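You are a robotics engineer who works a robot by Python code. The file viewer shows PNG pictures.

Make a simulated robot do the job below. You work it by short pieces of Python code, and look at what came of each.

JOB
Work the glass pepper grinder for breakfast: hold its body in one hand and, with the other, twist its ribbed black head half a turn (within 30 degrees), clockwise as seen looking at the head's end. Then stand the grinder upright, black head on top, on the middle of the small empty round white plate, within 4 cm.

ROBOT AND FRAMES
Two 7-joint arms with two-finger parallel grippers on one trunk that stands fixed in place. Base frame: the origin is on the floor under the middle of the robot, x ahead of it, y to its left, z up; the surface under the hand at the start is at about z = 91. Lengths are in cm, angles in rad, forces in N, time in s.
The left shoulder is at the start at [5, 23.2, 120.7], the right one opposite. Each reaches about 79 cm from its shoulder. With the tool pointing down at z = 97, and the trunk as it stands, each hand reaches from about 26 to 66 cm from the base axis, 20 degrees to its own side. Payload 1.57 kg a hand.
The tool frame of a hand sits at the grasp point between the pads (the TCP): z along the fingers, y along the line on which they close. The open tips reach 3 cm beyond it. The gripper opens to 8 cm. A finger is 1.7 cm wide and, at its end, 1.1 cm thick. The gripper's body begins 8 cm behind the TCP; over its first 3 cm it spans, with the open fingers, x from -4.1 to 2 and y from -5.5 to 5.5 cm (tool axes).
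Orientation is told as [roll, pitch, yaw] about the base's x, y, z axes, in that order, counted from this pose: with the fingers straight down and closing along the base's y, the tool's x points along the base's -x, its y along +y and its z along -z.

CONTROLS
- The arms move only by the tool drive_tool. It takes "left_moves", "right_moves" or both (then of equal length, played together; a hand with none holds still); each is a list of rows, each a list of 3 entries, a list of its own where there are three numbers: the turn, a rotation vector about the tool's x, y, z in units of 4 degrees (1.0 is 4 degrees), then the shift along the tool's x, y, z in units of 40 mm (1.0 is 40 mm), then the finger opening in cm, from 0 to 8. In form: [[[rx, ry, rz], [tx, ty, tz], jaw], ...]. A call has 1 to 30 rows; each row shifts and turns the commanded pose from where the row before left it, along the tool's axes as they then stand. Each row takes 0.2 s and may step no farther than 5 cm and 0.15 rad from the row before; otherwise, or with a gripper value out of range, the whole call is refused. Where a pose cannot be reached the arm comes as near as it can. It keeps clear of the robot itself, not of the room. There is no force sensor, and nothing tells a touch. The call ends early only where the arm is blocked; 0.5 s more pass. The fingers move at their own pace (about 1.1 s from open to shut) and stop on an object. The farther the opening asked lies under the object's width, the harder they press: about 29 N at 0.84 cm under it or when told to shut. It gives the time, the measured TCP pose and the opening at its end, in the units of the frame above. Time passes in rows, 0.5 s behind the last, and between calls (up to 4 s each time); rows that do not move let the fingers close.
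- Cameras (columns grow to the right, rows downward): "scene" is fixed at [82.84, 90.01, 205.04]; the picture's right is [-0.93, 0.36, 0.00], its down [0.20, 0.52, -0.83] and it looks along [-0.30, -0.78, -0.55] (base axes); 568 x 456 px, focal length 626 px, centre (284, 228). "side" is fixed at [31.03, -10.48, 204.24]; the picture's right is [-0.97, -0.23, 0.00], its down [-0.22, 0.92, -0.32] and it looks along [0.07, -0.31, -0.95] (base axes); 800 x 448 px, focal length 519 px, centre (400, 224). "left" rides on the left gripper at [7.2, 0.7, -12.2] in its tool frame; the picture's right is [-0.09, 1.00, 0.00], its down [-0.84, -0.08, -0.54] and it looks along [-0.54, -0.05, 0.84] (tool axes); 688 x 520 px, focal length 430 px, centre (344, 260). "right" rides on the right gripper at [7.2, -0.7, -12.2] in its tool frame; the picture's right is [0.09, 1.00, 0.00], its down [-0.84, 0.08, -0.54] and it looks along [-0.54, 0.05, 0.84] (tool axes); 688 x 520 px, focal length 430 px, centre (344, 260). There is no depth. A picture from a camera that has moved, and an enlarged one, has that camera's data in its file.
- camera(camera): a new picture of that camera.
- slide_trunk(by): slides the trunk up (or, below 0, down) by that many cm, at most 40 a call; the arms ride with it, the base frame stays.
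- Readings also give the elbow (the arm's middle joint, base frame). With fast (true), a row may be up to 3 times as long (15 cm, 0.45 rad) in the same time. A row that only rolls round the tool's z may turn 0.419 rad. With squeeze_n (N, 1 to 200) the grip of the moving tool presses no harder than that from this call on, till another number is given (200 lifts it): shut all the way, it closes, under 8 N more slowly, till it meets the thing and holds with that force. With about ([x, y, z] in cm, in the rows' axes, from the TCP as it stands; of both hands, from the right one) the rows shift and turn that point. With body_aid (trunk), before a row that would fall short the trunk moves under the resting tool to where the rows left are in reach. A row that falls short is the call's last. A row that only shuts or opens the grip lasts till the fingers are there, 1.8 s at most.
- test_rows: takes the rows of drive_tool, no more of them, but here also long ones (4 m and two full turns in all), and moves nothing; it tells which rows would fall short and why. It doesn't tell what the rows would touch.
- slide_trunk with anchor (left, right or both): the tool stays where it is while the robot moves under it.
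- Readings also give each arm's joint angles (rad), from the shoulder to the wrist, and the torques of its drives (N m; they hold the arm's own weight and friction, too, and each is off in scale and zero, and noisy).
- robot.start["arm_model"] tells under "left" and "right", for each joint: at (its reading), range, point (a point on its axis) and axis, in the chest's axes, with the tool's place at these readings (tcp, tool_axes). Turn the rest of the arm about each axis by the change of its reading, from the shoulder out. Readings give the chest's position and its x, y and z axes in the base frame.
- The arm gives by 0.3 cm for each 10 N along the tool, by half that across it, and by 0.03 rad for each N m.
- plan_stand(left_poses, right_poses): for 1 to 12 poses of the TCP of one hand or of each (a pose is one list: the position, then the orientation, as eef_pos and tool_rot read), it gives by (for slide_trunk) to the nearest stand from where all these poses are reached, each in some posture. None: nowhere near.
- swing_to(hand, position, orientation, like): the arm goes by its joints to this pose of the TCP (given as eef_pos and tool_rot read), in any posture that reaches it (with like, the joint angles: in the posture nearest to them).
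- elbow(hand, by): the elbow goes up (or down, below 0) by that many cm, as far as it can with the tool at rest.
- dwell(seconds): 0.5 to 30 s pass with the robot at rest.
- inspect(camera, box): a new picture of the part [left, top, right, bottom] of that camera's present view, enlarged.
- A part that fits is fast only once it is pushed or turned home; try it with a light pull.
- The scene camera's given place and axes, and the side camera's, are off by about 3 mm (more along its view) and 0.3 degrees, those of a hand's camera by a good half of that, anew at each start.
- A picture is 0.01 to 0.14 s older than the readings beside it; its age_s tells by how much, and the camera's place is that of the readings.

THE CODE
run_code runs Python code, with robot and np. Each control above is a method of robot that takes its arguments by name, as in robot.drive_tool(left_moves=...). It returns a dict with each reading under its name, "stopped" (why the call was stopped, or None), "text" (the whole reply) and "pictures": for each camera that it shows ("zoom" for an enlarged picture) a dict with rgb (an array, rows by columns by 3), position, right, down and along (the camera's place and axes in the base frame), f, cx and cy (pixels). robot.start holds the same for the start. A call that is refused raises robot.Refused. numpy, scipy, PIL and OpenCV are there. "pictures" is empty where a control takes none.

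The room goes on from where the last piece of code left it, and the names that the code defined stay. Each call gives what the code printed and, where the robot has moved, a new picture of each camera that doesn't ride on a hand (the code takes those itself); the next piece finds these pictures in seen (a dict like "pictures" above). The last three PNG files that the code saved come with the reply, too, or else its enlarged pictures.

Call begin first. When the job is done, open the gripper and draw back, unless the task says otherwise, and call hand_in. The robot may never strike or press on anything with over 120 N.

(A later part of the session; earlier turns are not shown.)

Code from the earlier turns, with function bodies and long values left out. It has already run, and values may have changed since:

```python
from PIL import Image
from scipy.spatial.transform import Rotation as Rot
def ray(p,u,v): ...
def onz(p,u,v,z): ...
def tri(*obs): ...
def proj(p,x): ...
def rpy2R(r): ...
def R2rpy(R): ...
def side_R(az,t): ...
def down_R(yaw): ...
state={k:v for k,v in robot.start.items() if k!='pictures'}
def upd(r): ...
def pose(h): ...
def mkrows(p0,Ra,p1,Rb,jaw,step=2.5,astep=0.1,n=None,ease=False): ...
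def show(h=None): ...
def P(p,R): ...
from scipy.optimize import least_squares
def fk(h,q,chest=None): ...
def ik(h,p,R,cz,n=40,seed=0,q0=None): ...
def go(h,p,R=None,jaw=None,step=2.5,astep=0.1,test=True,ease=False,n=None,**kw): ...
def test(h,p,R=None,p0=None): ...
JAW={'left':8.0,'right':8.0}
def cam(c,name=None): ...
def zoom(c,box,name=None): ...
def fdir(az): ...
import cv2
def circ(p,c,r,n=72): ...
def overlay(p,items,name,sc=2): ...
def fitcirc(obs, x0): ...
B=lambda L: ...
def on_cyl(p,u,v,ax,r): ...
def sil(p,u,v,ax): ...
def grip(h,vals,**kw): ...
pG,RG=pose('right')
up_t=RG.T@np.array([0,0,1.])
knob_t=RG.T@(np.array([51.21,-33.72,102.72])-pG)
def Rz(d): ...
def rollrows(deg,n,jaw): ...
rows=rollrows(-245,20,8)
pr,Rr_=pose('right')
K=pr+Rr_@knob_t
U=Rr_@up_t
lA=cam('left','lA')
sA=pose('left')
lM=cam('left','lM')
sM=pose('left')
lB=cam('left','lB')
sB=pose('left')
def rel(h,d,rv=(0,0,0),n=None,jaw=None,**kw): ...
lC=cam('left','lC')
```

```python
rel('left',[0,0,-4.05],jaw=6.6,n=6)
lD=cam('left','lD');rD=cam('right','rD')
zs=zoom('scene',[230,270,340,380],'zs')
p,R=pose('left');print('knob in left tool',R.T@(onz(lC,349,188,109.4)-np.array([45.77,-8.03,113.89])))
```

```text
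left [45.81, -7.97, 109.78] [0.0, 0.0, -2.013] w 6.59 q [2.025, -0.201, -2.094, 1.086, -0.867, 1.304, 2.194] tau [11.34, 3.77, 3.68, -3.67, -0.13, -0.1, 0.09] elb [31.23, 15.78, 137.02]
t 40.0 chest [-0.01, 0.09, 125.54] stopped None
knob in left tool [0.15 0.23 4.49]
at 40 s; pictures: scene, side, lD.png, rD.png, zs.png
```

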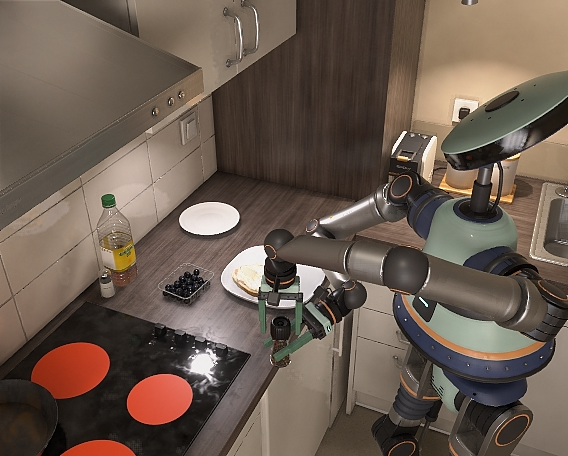

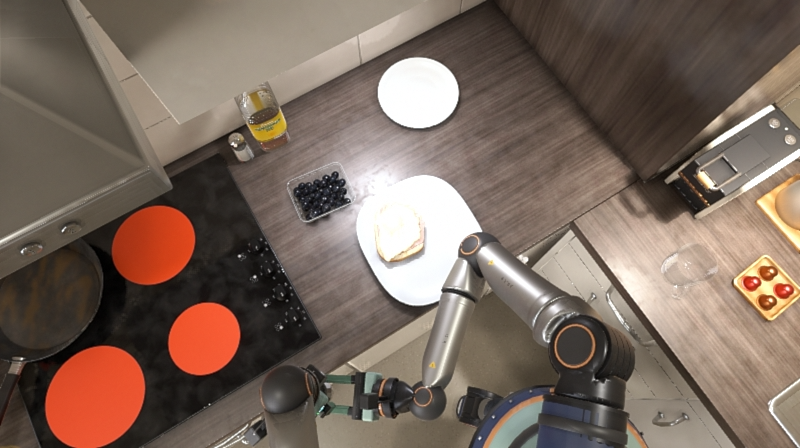

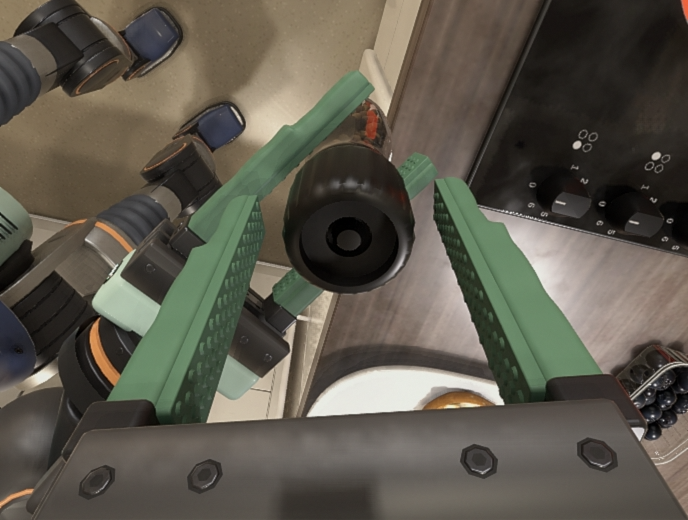

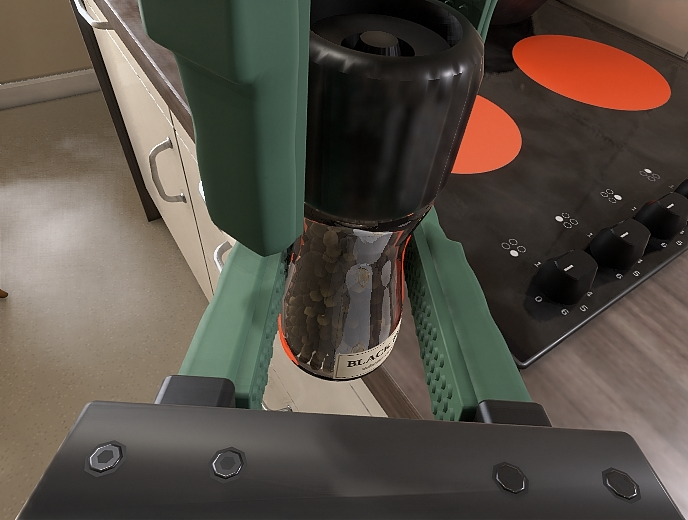

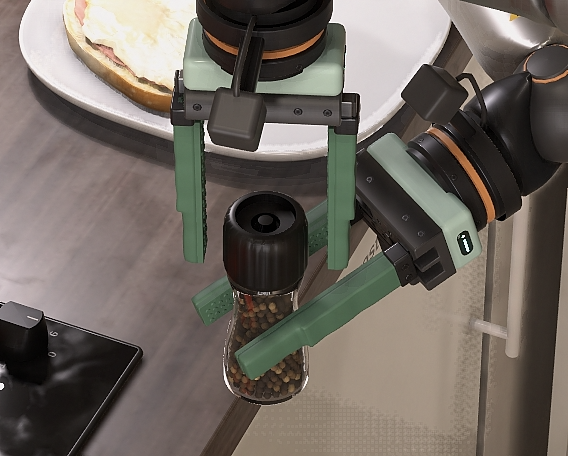

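```python
p,R=pose('left');print('knob in left tool',R.T@(onz(lD,349,240,109.4)-p))
grip('left',[5.6,5.2,4.8,4.4,4.0,3.5,3.0,2.5]);show('right')
L0=cam('left','L0');R0p=cam('right','R0')
Z0=zoom('left',[264,130,434,310]);
def bright(p,name,g=0.5):
    Image.fromarray((255*(p['rgb']/255.)**g).astype(np.uint8)).save(name+'.png')
bright(Z0,'Z0')
qstart=state['left_joint angles'];poseL0=pose('left');poseR0=pose('right')
```

```text
knob in left tool [-0.16  0.22  0.38]
left [45.97, -7.89, 109.82] [0.0, 0.0, -2.013] w 4.45 q [2.023, -0.202, -2.094, 1.08, -0.866, 1.306, 2.19] tau [11.27, 3.58, 3.51, -3.52, -0.17, -0.09, 0.08] elb [31.23, 15.78, 137.02]
t 41.9 chest [-0.01, 0.09, 125.54] stopped None
right [46.15, -7.81, 102.96] [0.012, 1.275, -2.957] w 3.73 q [0.747, 0.654, -1.398, 2.22, -0.398, -1.34, -1.747] tau [9.13, 1.04, 4.82, 4.53, -1.22, 0.31, 0.0] elb [22.31, -39.55, 107.94]
t 41.9 chest [-0.01, 0.09, 125.54] stopped None
at 42 s; pictures: scene, side, L0.png, R0.png, Z0.png
```

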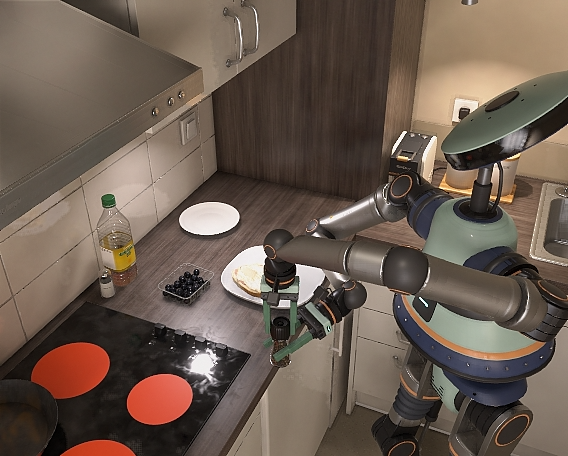

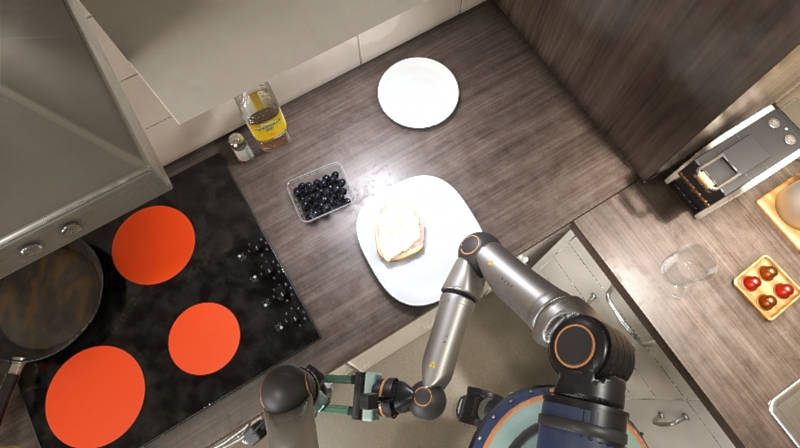

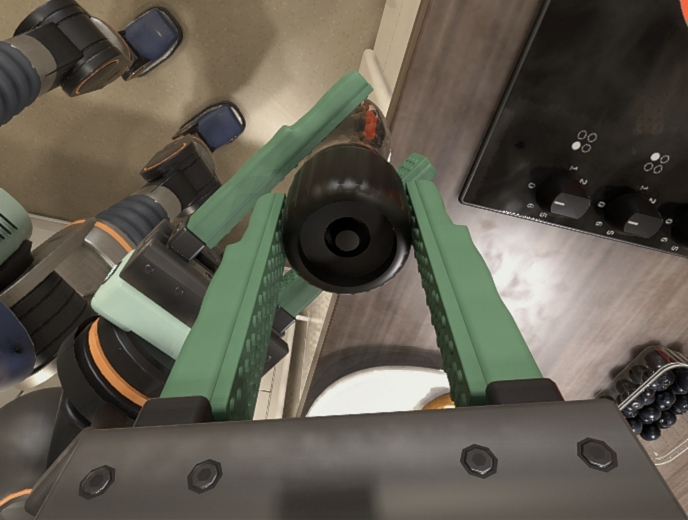

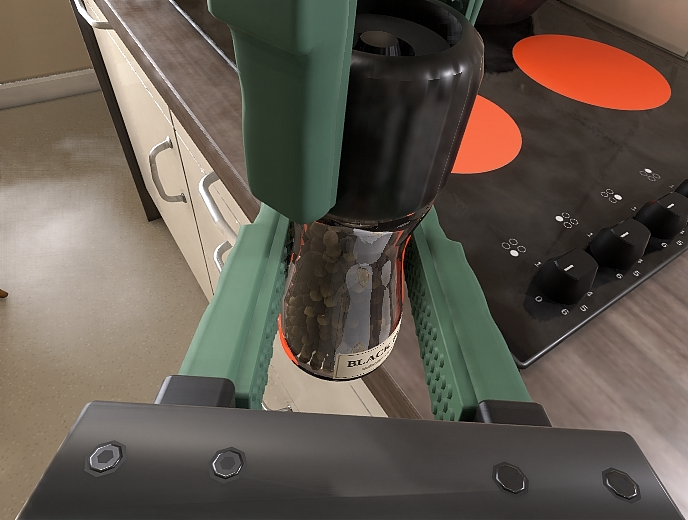

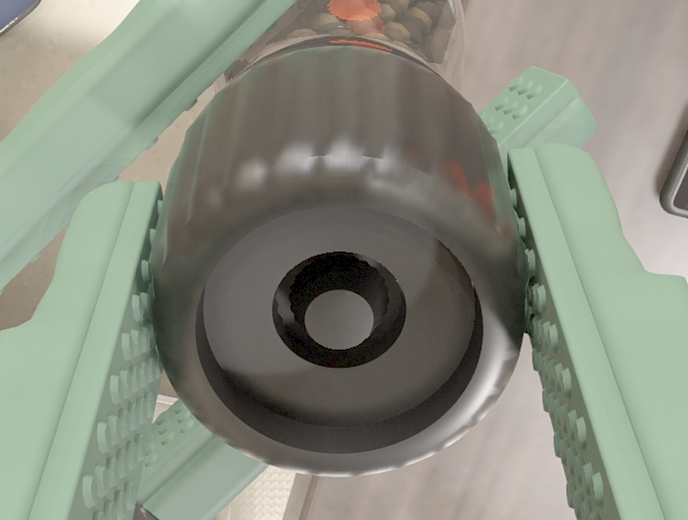

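```python
TW=[0]
def twist(deg,n):
    upd(robot.drive_tool(left_moves=rollrows(deg,n,JAW['left'])));show();TW[0]+=deg
    Ra=poseR0[1].T@poseL0[1];Rb=pose('right')[1].T@pose('left')[1]
    print('commanded',TW[0],'measured rel',np.degrees(Rot.from_matrix(Ra.T@Rb).as_rotvec()))
twist(20,4)
R1p=cam('right','R1');Z1=zoom('left',[264,130,434,310]);bright(Z1,'Z1')
```

```text
left [45.96, -7.92, 109.95] [0.004, 0.003, -2.36] w 4.45 q [2.0, -0.182, -2.047, 1.096, -0.927, 1.321, 1.873] tau [11.18, 3.77, 4.05, -2.42, 0.08, 0.25, -0.01] elb [31.63, 16.33, 136.66]
right [46.09, -7.79, 102.95] [0.021, 1.278, -2.952] w 3.73 q [0.745, 0.653, -1.401, 2.22, -0.401, -1.344, -1.747] tau [9.21, 1.28, 5.21, 4.35, -1.41, 0.04, 0.03] elb [21.97, -39.31, 107.47]
t 43.1 chest [-0.01, 0.09, 125.54] stopped None
commanded 20 measured rel [-0.03  0.11 19.68]
at 43 s; pictures: scene, side, R1.png, Z1.png
```

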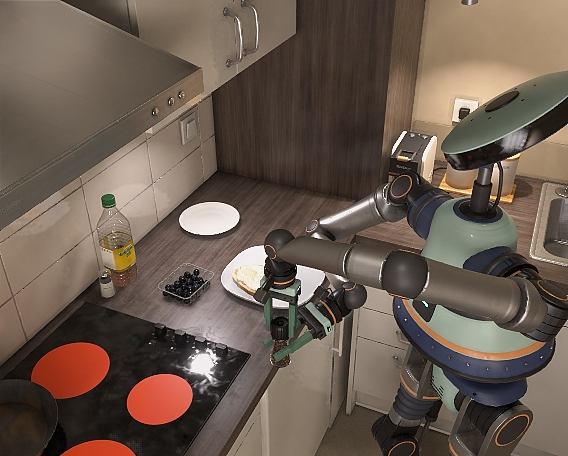

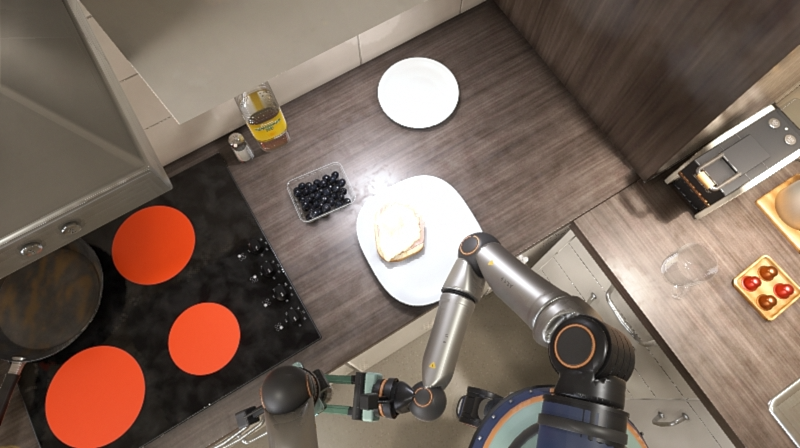

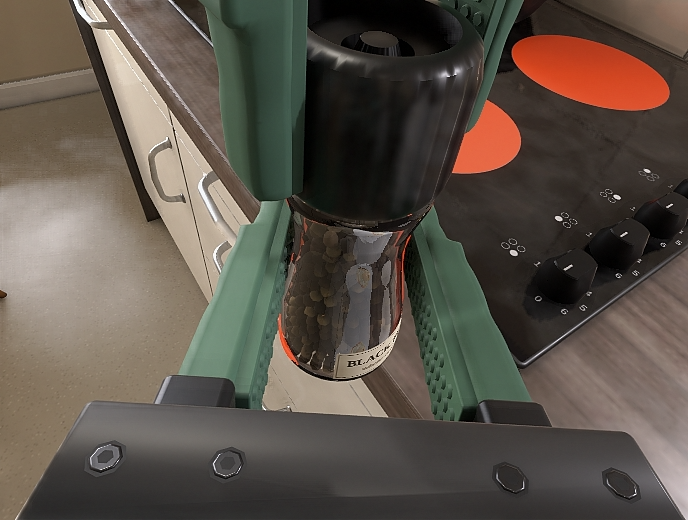

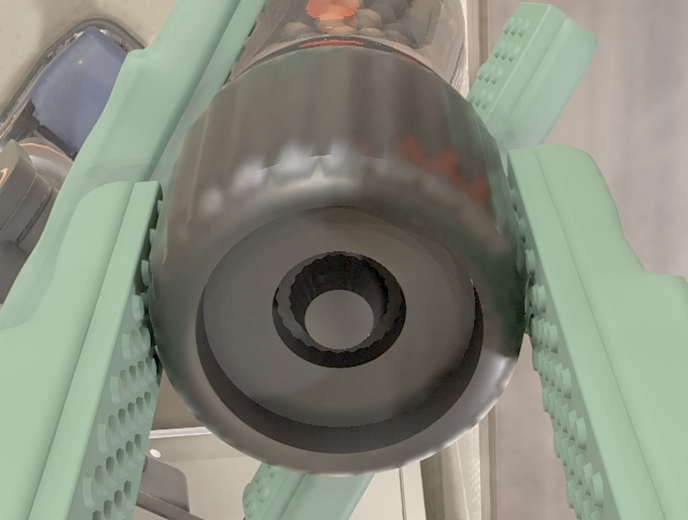

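```python
twist(40,8)
Z2=zoom('left',[264,130,434,310]);R2p=cam('right','R2')
twist(40,8)
R3p=cam('right','R3');Z3=zoom('left',[264,130,434,310]);
def gb(p,g=0.5): return (255*(p['rgb']/255.)**g).astype(np.uint8)
Image.fromarray(np.hstack([gb(Z2),gb(Z3)])).save('Z23.png')
```

```text
left [45.94, -7.86, 110.0] [0.001, 0.005, -3.059] w 4.45 q [1.946, -0.161, -1.958, 1.091, -1.033, 1.375, 1.206] tau [11.92, 3.63, 4.63, -2.4, -0.03, 0.15, -0.02] elb [32.25, 16.71, 135.23]
right [46.1, -7.83, 102.99] [0.005, 1.275, -2.967] w 3.73 q [0.745, 0.654, -1.398, 2.222, -0.398, -1.346, -1.745] tau [8.45, 1.29, 4.38, 4.05, -1.1, 0.06, -0.01] elb [21.83, -39.44, 107.48]
t 45.2 chest [-0.0, 0.09, 125.54] stopped None
commanded 60 measured rel [-0.31  0.18 59.74]
left [45.86, -7.98, 109.73] [-0.001, 0.002, 2.525] w 4.45 q [1.894, -0.143, -1.878, 1.087, -1.121, 1.422, 0.529] tau [11.53, 2.55, 4.81, -2.49, 0.08, 0.28, -0.03] elb [32.3, 17.06, 134.05]
right [46.05, -8.08, 102.98] [-0.003, 1.272, -2.975] w 3.73 q [0.745, 0.654, -1.396, 2.222, -0.393, -1.346, -1.745] tau [9.35, 1.5, 4.92, 4.18, -1.0, 0.19, -0.15] elb [21.83, -39.44, 107.48]
t 47.1 chest [-0.01, 0.09, 125.54] stopped None
commanded 100 measured rel [-0.36  0.31 99.78]
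at 47 s; pictures: scene, side, R2.png, R3.png, Z23.png
```

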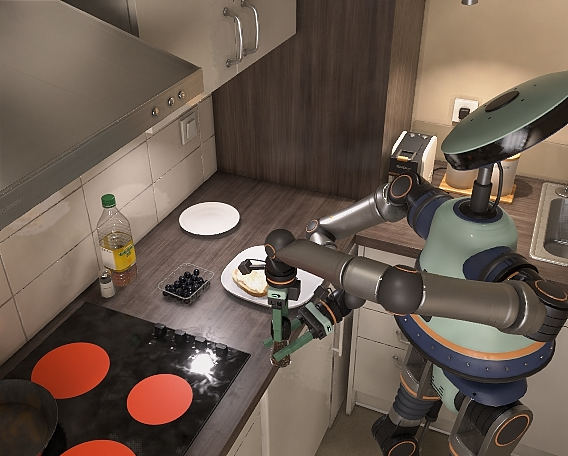

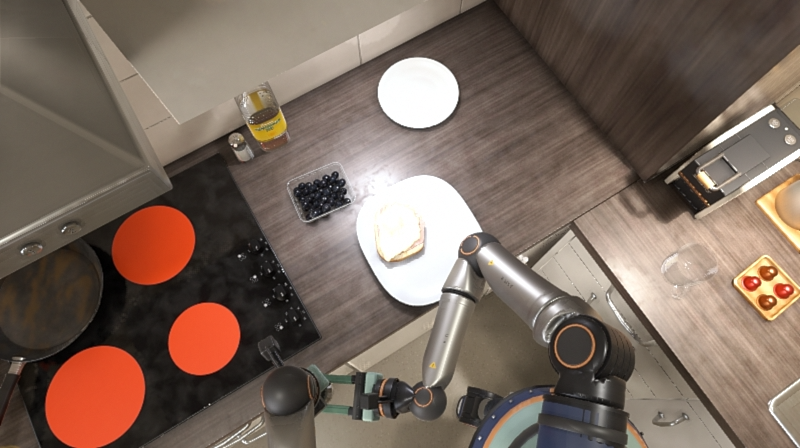

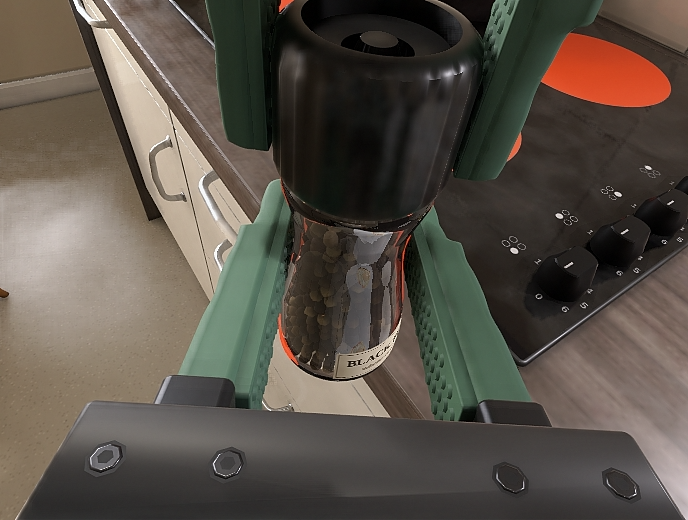

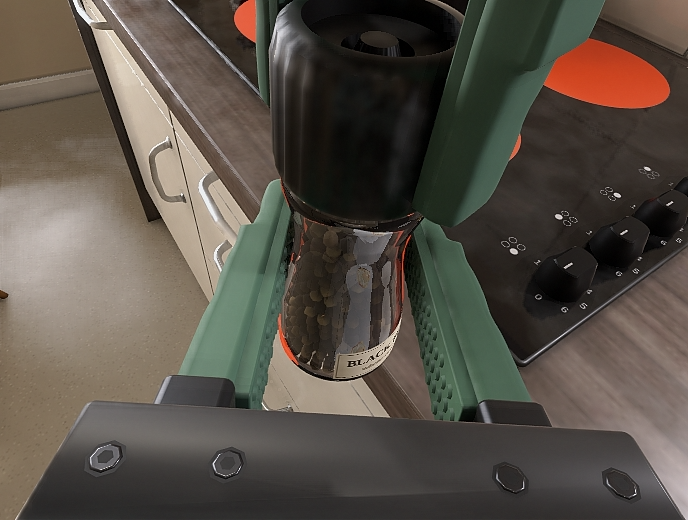

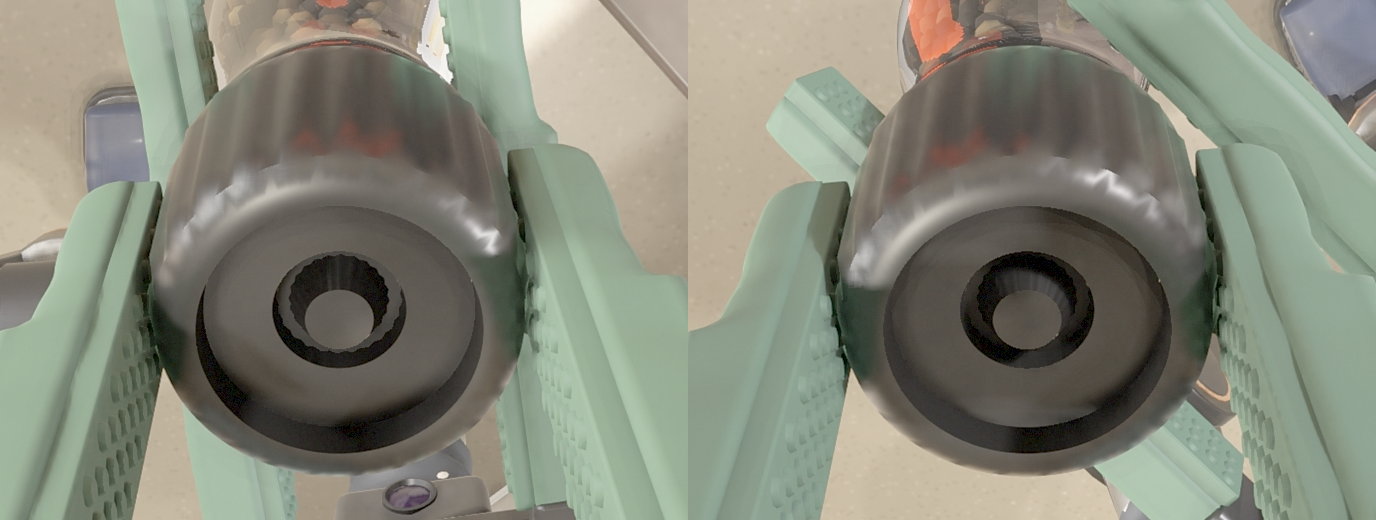

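```python
twist(40,8)
Z4=zoom('left',[264,130,434,310])
twist(40,8)
R5p=cam('right','R5');Z5=zoom('left',[264,130,434,310])
Image.fromarray(np.vstack([np.hstack([gb(Z0),gb(Z1)]),np.hstack([gb(Z4),gb(Z5)])])).save('Z45.png')
zs=zoom('scene',[230,260,350,380],'zs')
```

```text
left [45.86, -7.96, 109.72] [-0.003, 0.007, 1.829] w 4.45 q [1.852, -0.127, -1.808, 1.094, -1.199, 1.459, -0.147] tau [11.99, 3.26, 4.68, -1.55, -0.18, 0.14, 0.06] elb [33.03, 17.54, 133.01]
right [46.07, -8.07, 102.98] [-0.002, 1.274, -2.973] w 3.73 q [0.744, 0.653, -1.398, 2.22, -0.396, -1.346, -1.745] tau [9.43, 1.53, 4.57, 4.11, -1.24, 0.16, -0.09] elb [22.21, -39.45, 107.71]
t 49.0 chest [-0.0, 0.09, 125.54] stopped None
commanded 140 measured rel [ -0.69   0.54 139.72]
left [45.88, -7.98, 109.74] [-0.004, 0.0, 1.134] w 4.45 q [1.827, -0.124, -1.773, 1.091, -1.239, 1.482, -0.831] tau [12.06, 2.44, 4.81, -1.64, -0.1, -0.1, 0.05] elb [33.36, 17.69, 132.46]
right [46.1, -8.07, 103.0] [-0.007, 1.275, -2.979] w 3.73 q [0.742, 0.654, -1.398, 2.218, -0.4, -1.342, -1.74] tau [8.5, 1.44, 4.4, 4.15, -1.17, 0.45, -0.13] elb [21.79, -39.63, 107.82]
t 51.0 chest [-0.0, -0.06, 125.65] stopped None
commanded 180 measured rel [ -0.4    0.64 179.47]
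at 51 s; pictures: scene, side, R5.png, Z45.png, zs.png
```

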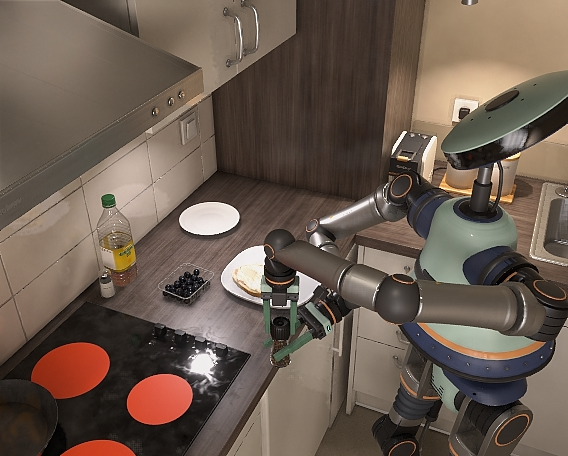

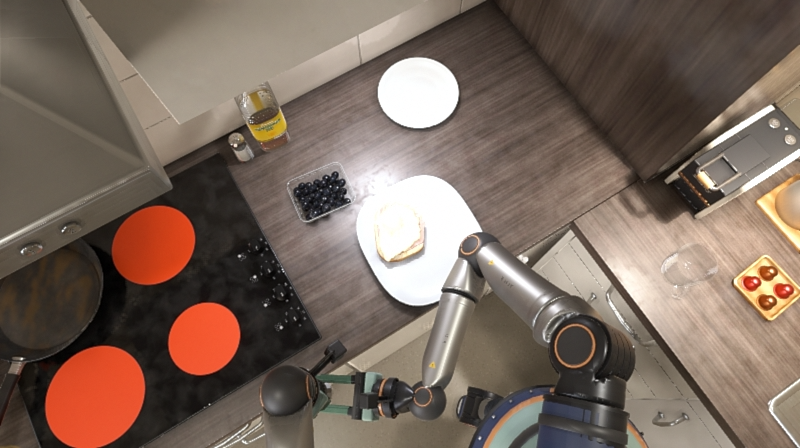

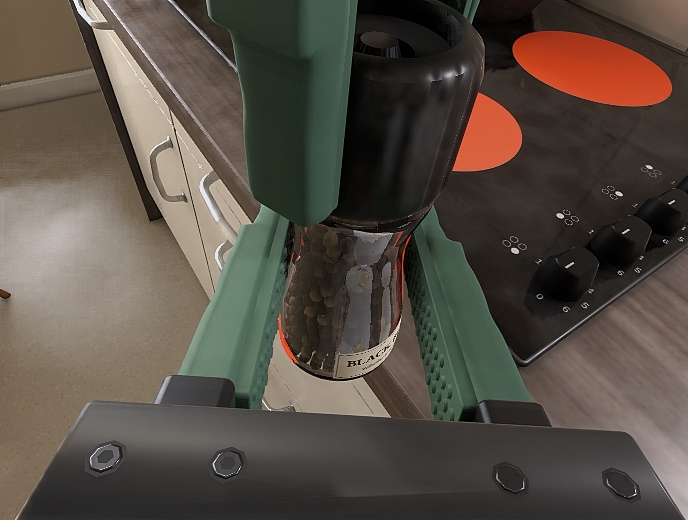

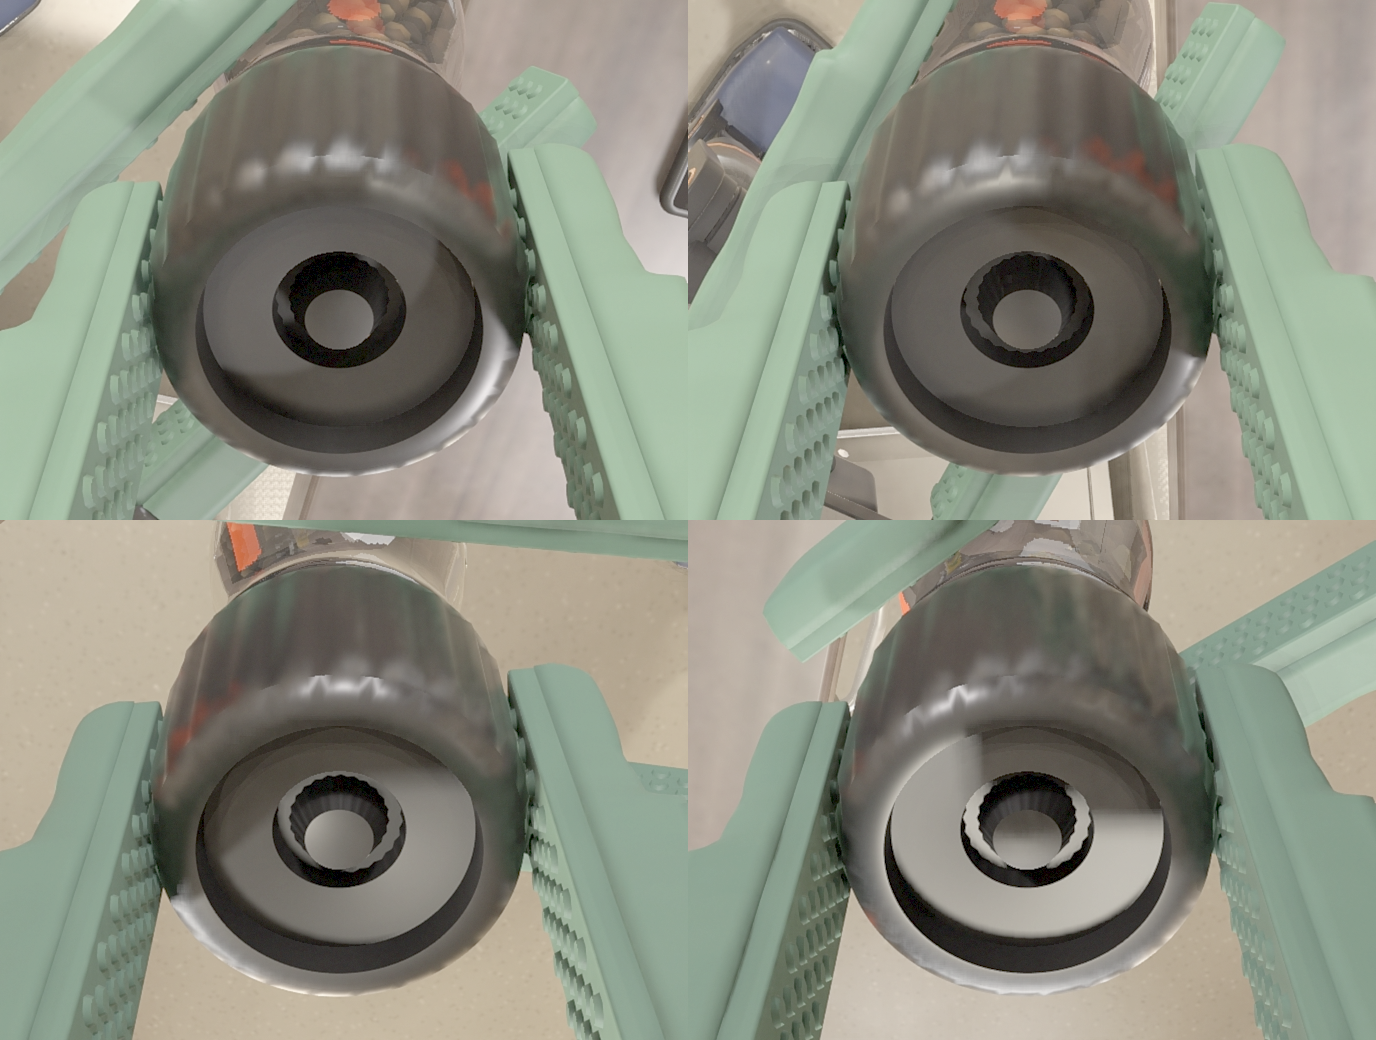

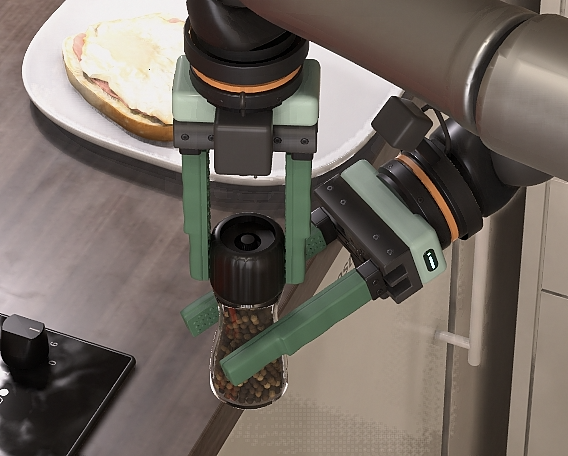

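```python
grip('left',[4.0,4.5,5.0,5.8,6.6,6.6])
Z6=zoom('left',[264,130,434,310]);Image.fromarray(np.hstack([gb(Z5),gb(Z6)])).save('Z56.png')
rel('left',[0,0,9],n=8)
R6p=cam('right','R6')
test('left',[38,18,126],down_R(20))
```

```text
left [45.83, -7.98, 109.76] [-0.004, -0.007, 1.133] w 6.55 q [1.829, -0.129, -1.775, 1.087, -1.239, 1.489, -0.831] tau [11.57, 2.54, 4.79, -2.1, -0.06, 0.02, 0.05] elb [33.14, 17.31, 132.57]
t 52.9 chest [-0.01, -0.07, 125.65] stopped None
left [45.96, -7.88, 118.96] [-0.004, -0.007, 1.135] w 6.55 q [1.963, -0.161, -1.676, 0.955, -1.164, 1.663, -0.895] tau [11.59, 3.34, 4.28, -2.13, -0.05, 0.06, 0.01] elb [31.68, 16.66, 136.3]
t 54.9 chest [-0.02, -0.08, 125.65] stopped None
every row is in reach
at 55 s; pictures: scene, side, Z56.png, R6.png
```

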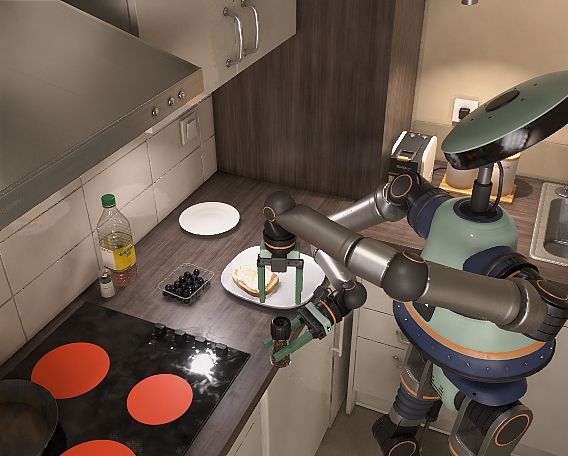

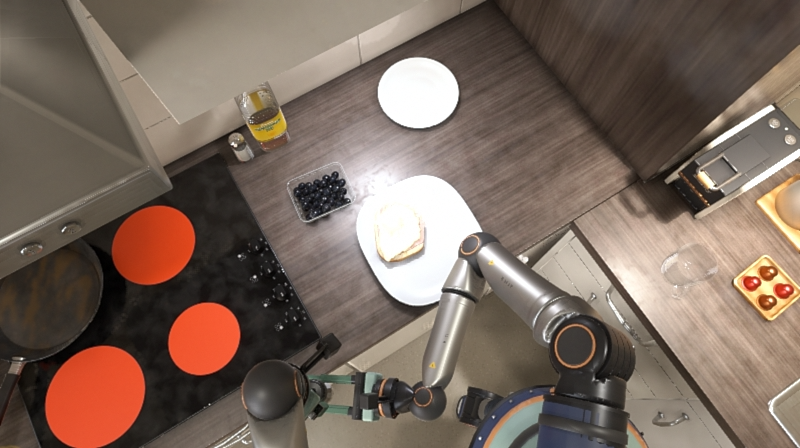

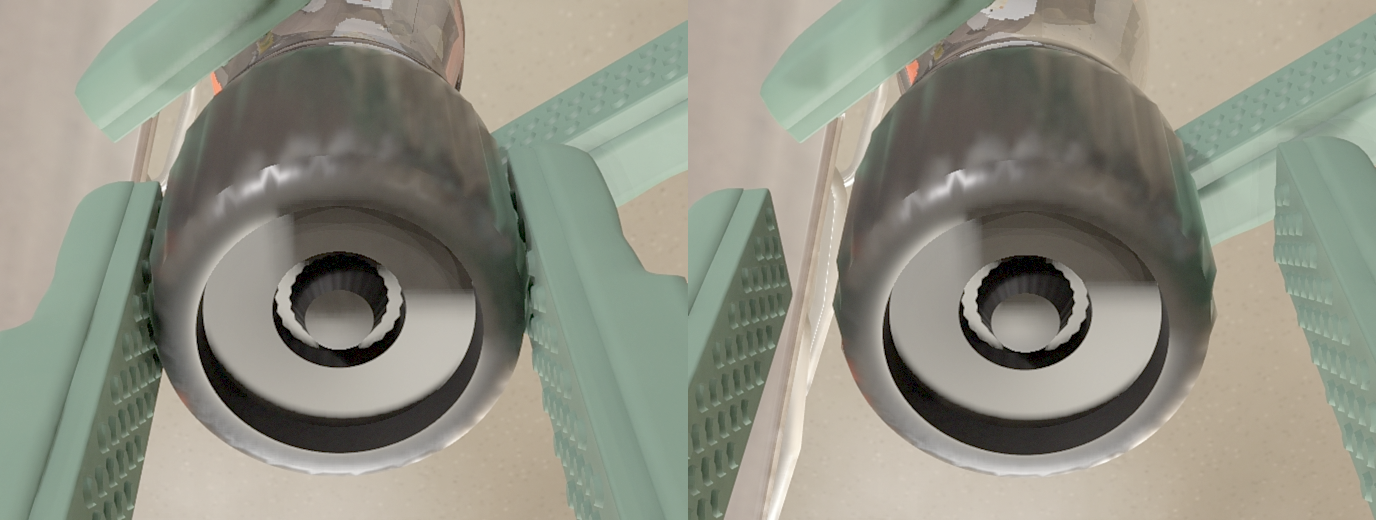

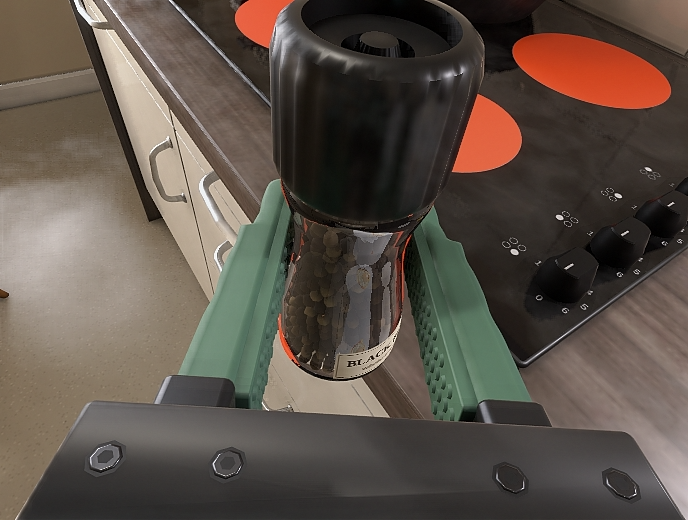

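```python
go('left',[38,18,128],down_R(20),jaw=8,ease=True)
zp=zoom('side',[358,42,478,142],'zp');zq=zoom('scene',[165,183,255,253],'zq')
```

```text
left [38.22, 18.16, 127.85] [0.002, 0.005, 0.341] w 7.98 q [2.201, 0.719, -1.602, 1.723, -1.025, 1.869, -1.719] tau [8.81, -0.5, 5.25, -2.39, -0.02, -0.06, 0.09] elb [24.2, 41.17, 139.69]
t 57.8 chest [0.04, -0.09, 125.7] stopped None
at 58 s; pictures: scene, side, zp.png, zq.png
```

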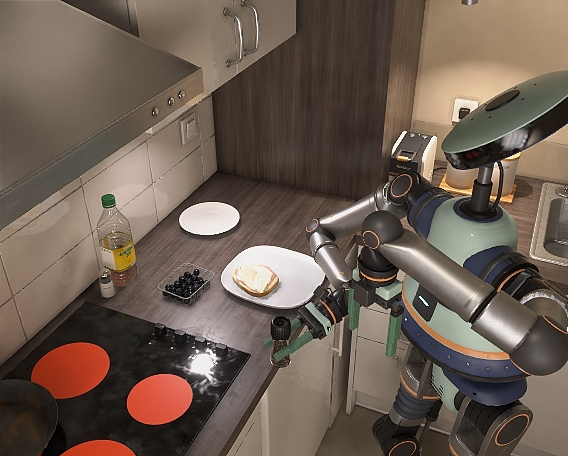

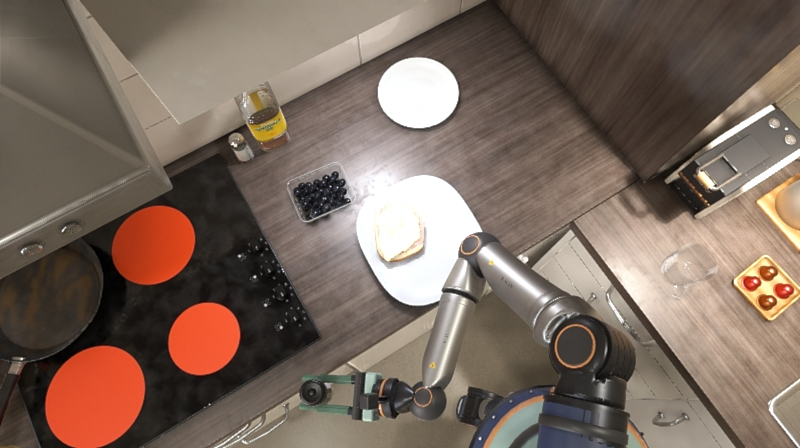

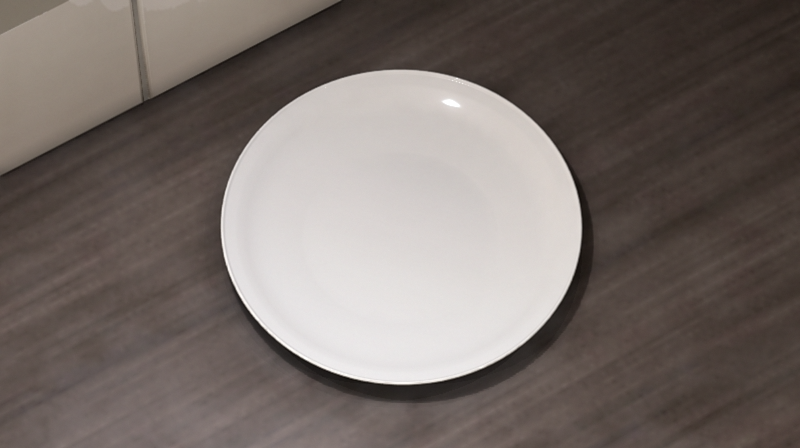

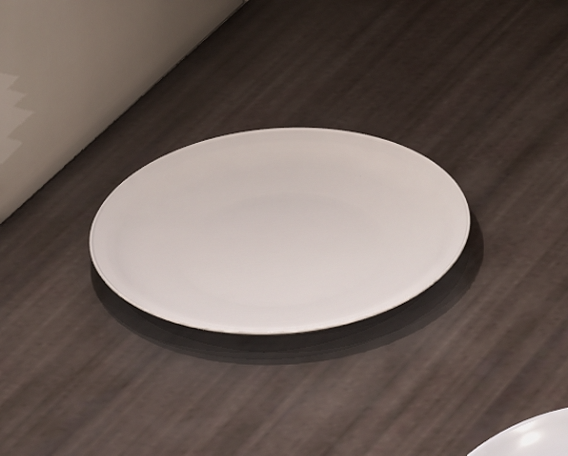

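```python
def outline(p,seed,thr):
    g=cv2.GaussianBlur(p['rgb'].min(2),(3,3),0);m=(g>thr).astype(np.uint8)
    n,lab=cv2.connectedComponents(m);mm=(lab==lab[seed[1],seed[0]]).astype(np.uint8)
    c=max(cv2.findContours(mm,cv2.RETR_EXTERNAL,cv2.CHAIN_APPROX_NONE)[0],key=len)[:,0,:]
    return [(u+.5,v+.5) for u,v in c[::12]]
op=outline(zp,(400,230),130);oq=outline(zq,(280,230),120)
print(fitcirc([(zp,op),(zq,oq)],[43,-81,93,10]))
for z in (92,92.5,93):
    s=least_squares(lambda x:[np.hypot(*(onz(zp,u,v,z)[:2]-x[:2]))-x[2] for u,v in op],[43,-81,10]);print(z,s.x,np.abs(s.fun).max())
W1=np.array([51,-30,110.]);RW1=Rz(8)@RG
test('right',W1,RW1)
go('right',W1,RW1,step=2,astep=0.07,ease=True)
W2=np.array([46,-62,109.]);RW2=Rz(-15)@RG
test('right',W2,RW2)
```

```text
(array([ 43.37, -80.94,  94.09,   9.89]), np.float64(0.1465863657255717))
92 [ 43.56 -82.26  10.07] 0.07295743023362888
92.5 [ 43.51 -81.94  10.02] 0.07263241321207836
93 [ 43.45 -81.62   9.98] 0.0723074099194072
every row is in reach
right [51.24, -29.93, 110.05] [-0.012, 1.277, 2.691] w 3.73 q [0.808, 0.949, -1.075, 2.208, -0.134, -1.599, -1.682] tau [9.96, 3.63, 5.71, 2.48, -1.07, 0.12, -0.07] elb [19.09, -46.12, 113.57]
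t 60.7 chest [0.04, -0.08, 125.7] stopped None
every row is in reach
at 61 s; pictures: scene, side
```

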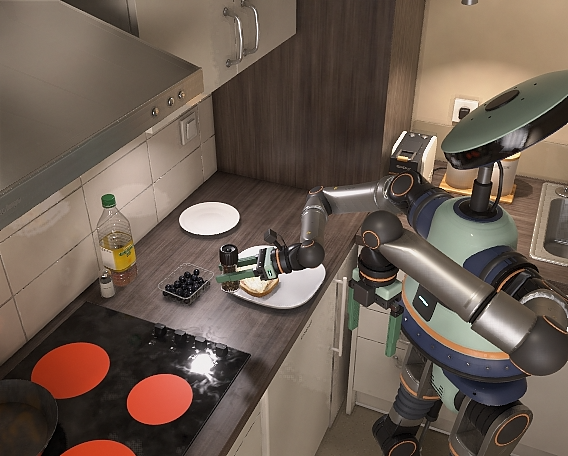

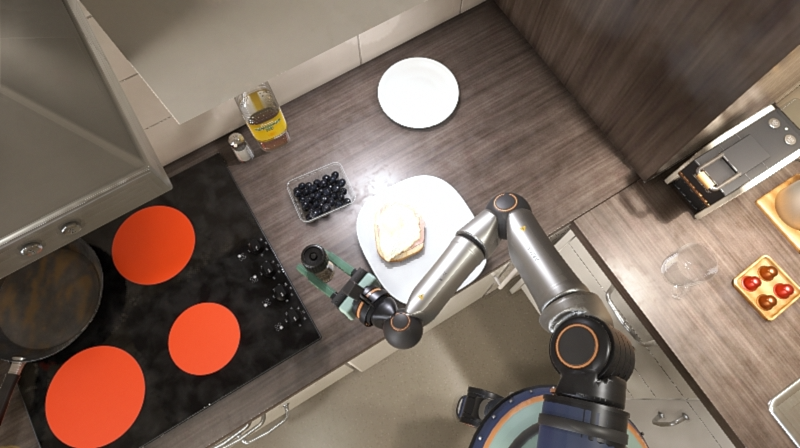

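```python
go('right',W2,RW2,step=2,astep=0.07,ease=True)
P1=cam('right','P1')
RP=Rz(-23)@RG
PC=np.array([43.45,-81.6])
test('right',[PC[0],PC[1],104],RP);test('right',[PC[0],PC[1],96.5],RP)
```

```text
right [45.76, -61.97, 108.94] [-0.017, 1.275, 2.283] w 3.73 q [0.59, 1.597, -0.977, 1.861, 0.044, -1.061, -1.292] tau [6.26, 10.08, 6.29, 0.78, -1.08, -0.28, 0.0] elb [6.28, -52.67, 125.64]
t 64.4 chest [0.04, -0.08, 125.7] stopped None
every row is in reach
every row is in reach
at 64 s; pictures: scene, side, P1.png
```

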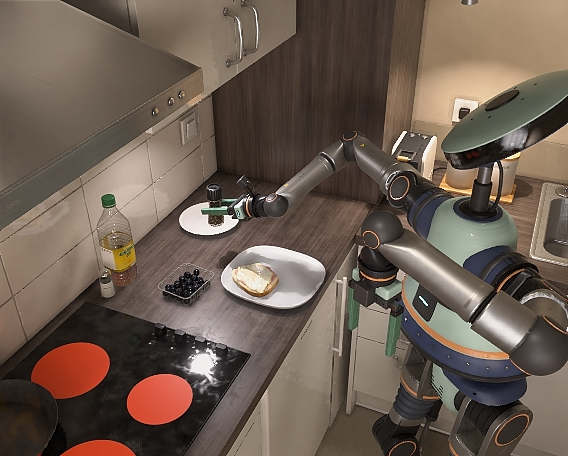

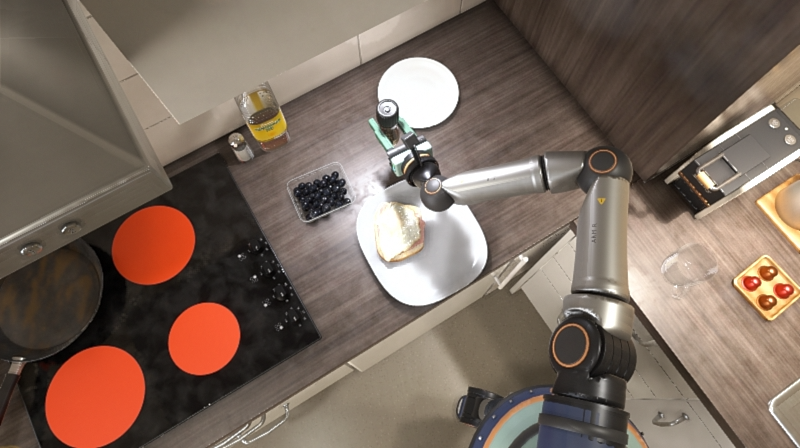

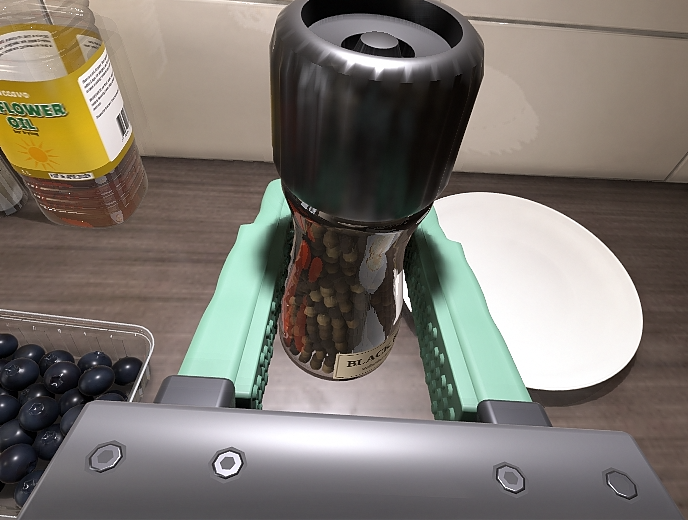

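```python
upd(robot.slide_trunk(by=-8,anchor='right'));show()
o1=[(440,198),(480,192),(540,204),(590,233),(625,270),(643,315),(634,356),(600,382),(550,390)]
print(fitcirc([(zp,op),(P1,o1*4)],[43,-81,93,10]))
go('right',[PC[0],PC[1],104],RP,step=1.6,astep=0.05,ease=True)
P2=cam('right','P2')
zq=zoom('scene',[165,160,275,250],'zq');zp2=zoom('side',[358,32,488,152],'zp')
```

```text
left [38.21, 18.18, 119.76] [-0.004, 0.004, 0.345] w 7.98 q [2.21, 0.721, -1.616, 1.724, -1.021, 1.855, -1.721] tau [7.97, -0.84, 4.55, -2.36, -0.1, -0.08, 0.09] elb [23.99, 41.04, 131.83]
right [45.85, -61.91, 108.91] [-0.017, 1.277, 2.283] w 3.73 q [0.757, 1.679, -0.913, 1.927, 0.264, -1.086, -1.524] tau [5.89, 8.23, 6.48, -0.07, -1.16, 0.04, 0.02] elb [4.65, -52.73, 120.02]
t 66.3 chest [0.03, 0.05, 117.78] stopped None
(array([ 43.34, -81.89,  92.5 ,  10.06]), np.float64(0.34878496030621875))
right [43.32, -81.75, 103.86] [-0.002, 1.27, 2.154] w 3.73 q [0.684, 1.546, -0.937, 1.175, 0.269, -0.574, -1.593] tau [7.12, 12.38, 6.24, 0.07, -0.55, 0.02, -0.07] elb [7.2, -52.66, 116.86]
t 69.5 chest [0.02, 0.04, 117.78] stopped None
at 69 s; pictures: scene, side, P2.png, zq.png, zp.png
```

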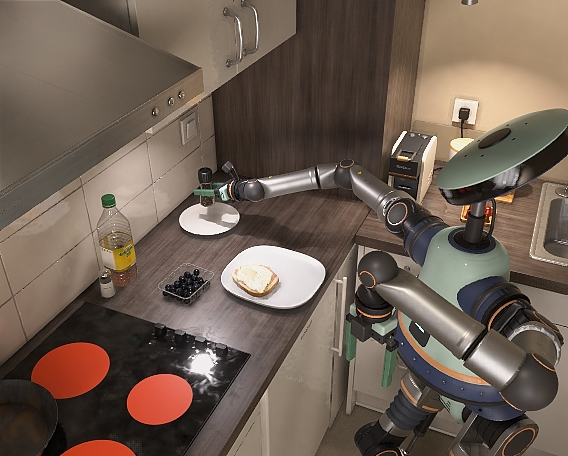

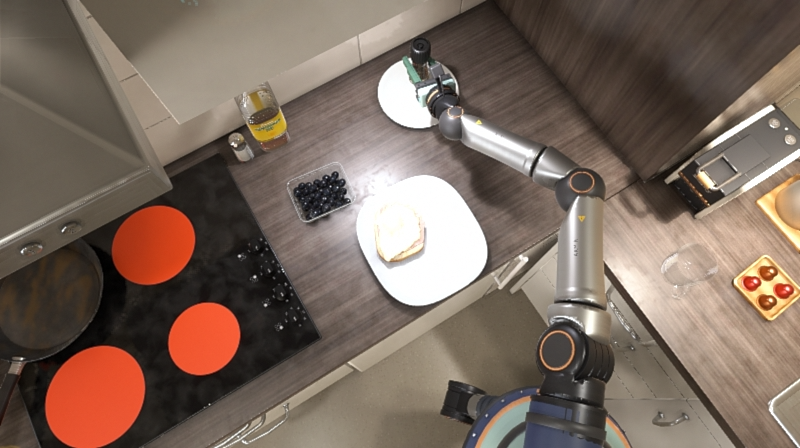

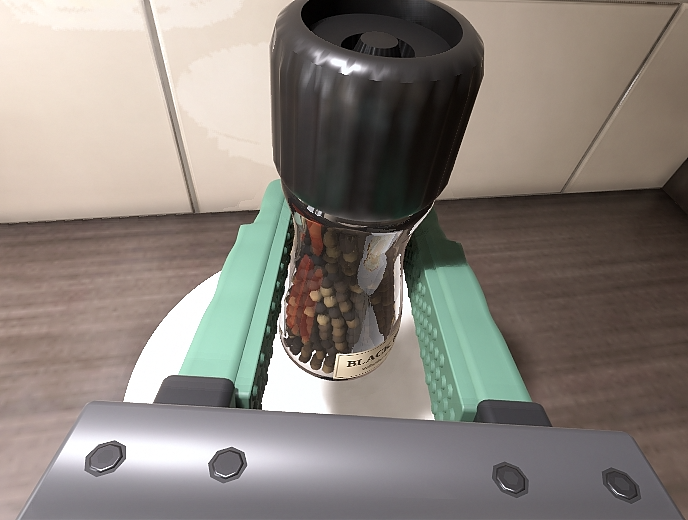

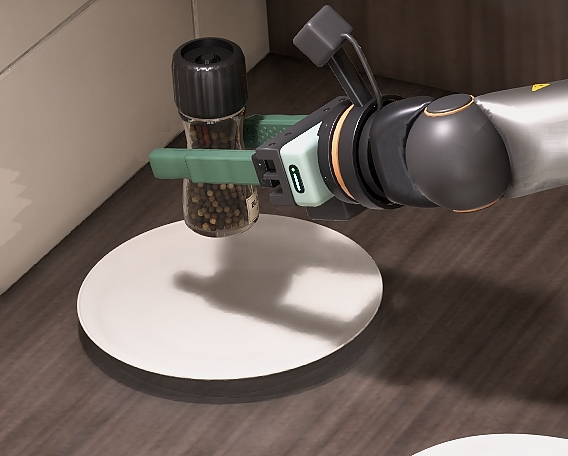

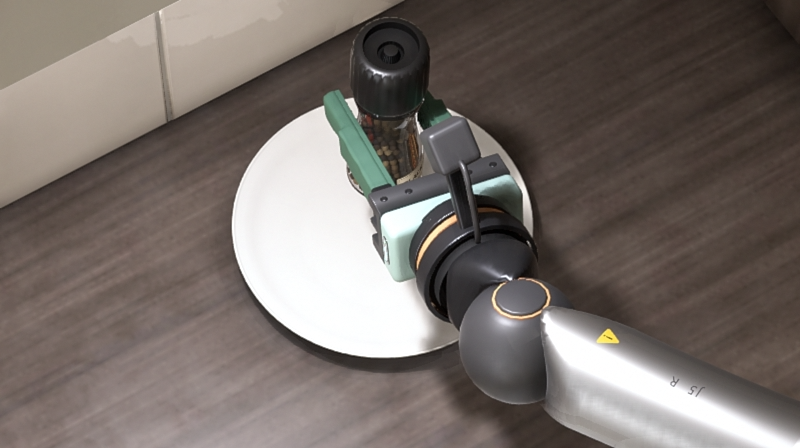

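```python
p,R=pose('right');K=p+R@knob_t;k,e=tri((zp2,390,50),(zq,208,59));print(K,k,e,K-k)
print('plate rim corrected',np.array([43.37,-80.94,94.09])+K-k)
o2=[(220,272),(185,294),(155,330),(135,365),(124,400)]
print(fitcirc([(zp,op),(P1,o1*4),(P2,o2*4)],[43,-81,93,10]))
print(fitcirc([(P1,o1),(P2,o2)],[43,-81,93,10]))
print('axis',R@up_t)
```

```text
[ 43.4  -81.96 110.25] [ 43.58 -81.38 111.1 ] [0.03, 0.03] [-0.17 -0.58 -0.85]
plate rim corrected [ 43.2  -81.52  93.24]
(array([ 43.34, -81.82,  92.57,  10.05]), np.float64(0.3363962818415409))
(array([ 43.07, -81.35,  92.87,  10.  ]), np.float64(0.12089082761277226))
axis [ 0. -0.  1.]
at 69 s; pictures: none, as the robot has not moved
```

```python
p,R=pose('right')
axis_off=(R@knob_t)[:2];print(axis_off)
tgt=np.array([43.2-axis_off[0],-81.6-axis_off[1],99.0])
go('right',tgt,RP,step=0.9,ease=True)
rel('right',[0,0,-0.4],n=2);rel('right',[0,0,-0.4],n=2)
P3=cam('right','P3');zq=zoom('scene',[175,180,245,240],'zq')
print(pose('right')[1]@up_t)
```

```text
[ 0.08 -0.21]
right [43.03, -81.5, 98.99] [0.008, 1.283, 2.167] w 3.73 q [0.599, 1.496, -0.981, 1.138, 0.063, -0.559, -1.335] tau [7.03, 11.93, 5.71, -0.74, -0.54, -0.14, -0.07] elb [7.65, -52.56, 115.48]
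t 71.1 chest [0.03, 0.04, 117.78] stopped None
right [42.96, -81.37, 98.57] [0.004, 1.28, 2.164] w 3.73 q [0.593, 1.487, -0.983, 1.131, 0.047, -0.557, -1.318] tau [6.43, 12.33, 5.77, -0.23, -0.62, -0.25, -0.02] elb [8.25, -52.57, 114.77]
t 71.8 chest [0.03, 0.04, 117.78] stopped None
right [43.05, -81.4, 98.4] [0.011, 1.281, 2.166] w 3.73 q [0.59, 1.48, -0.983, 1.122, 0.037, -0.553, -1.309] tau [6.35, 12.17, 5.6, -0.64, -0.65, -0.27, 0.01] elb [7.97, -52.49, 114.64]
t 72.6 chest [0.03, 0.04, 117.78] stopped None
[0.   0.01 1.  ]
at 73 s; pictures: scene, side, P3.png, zq.png
```

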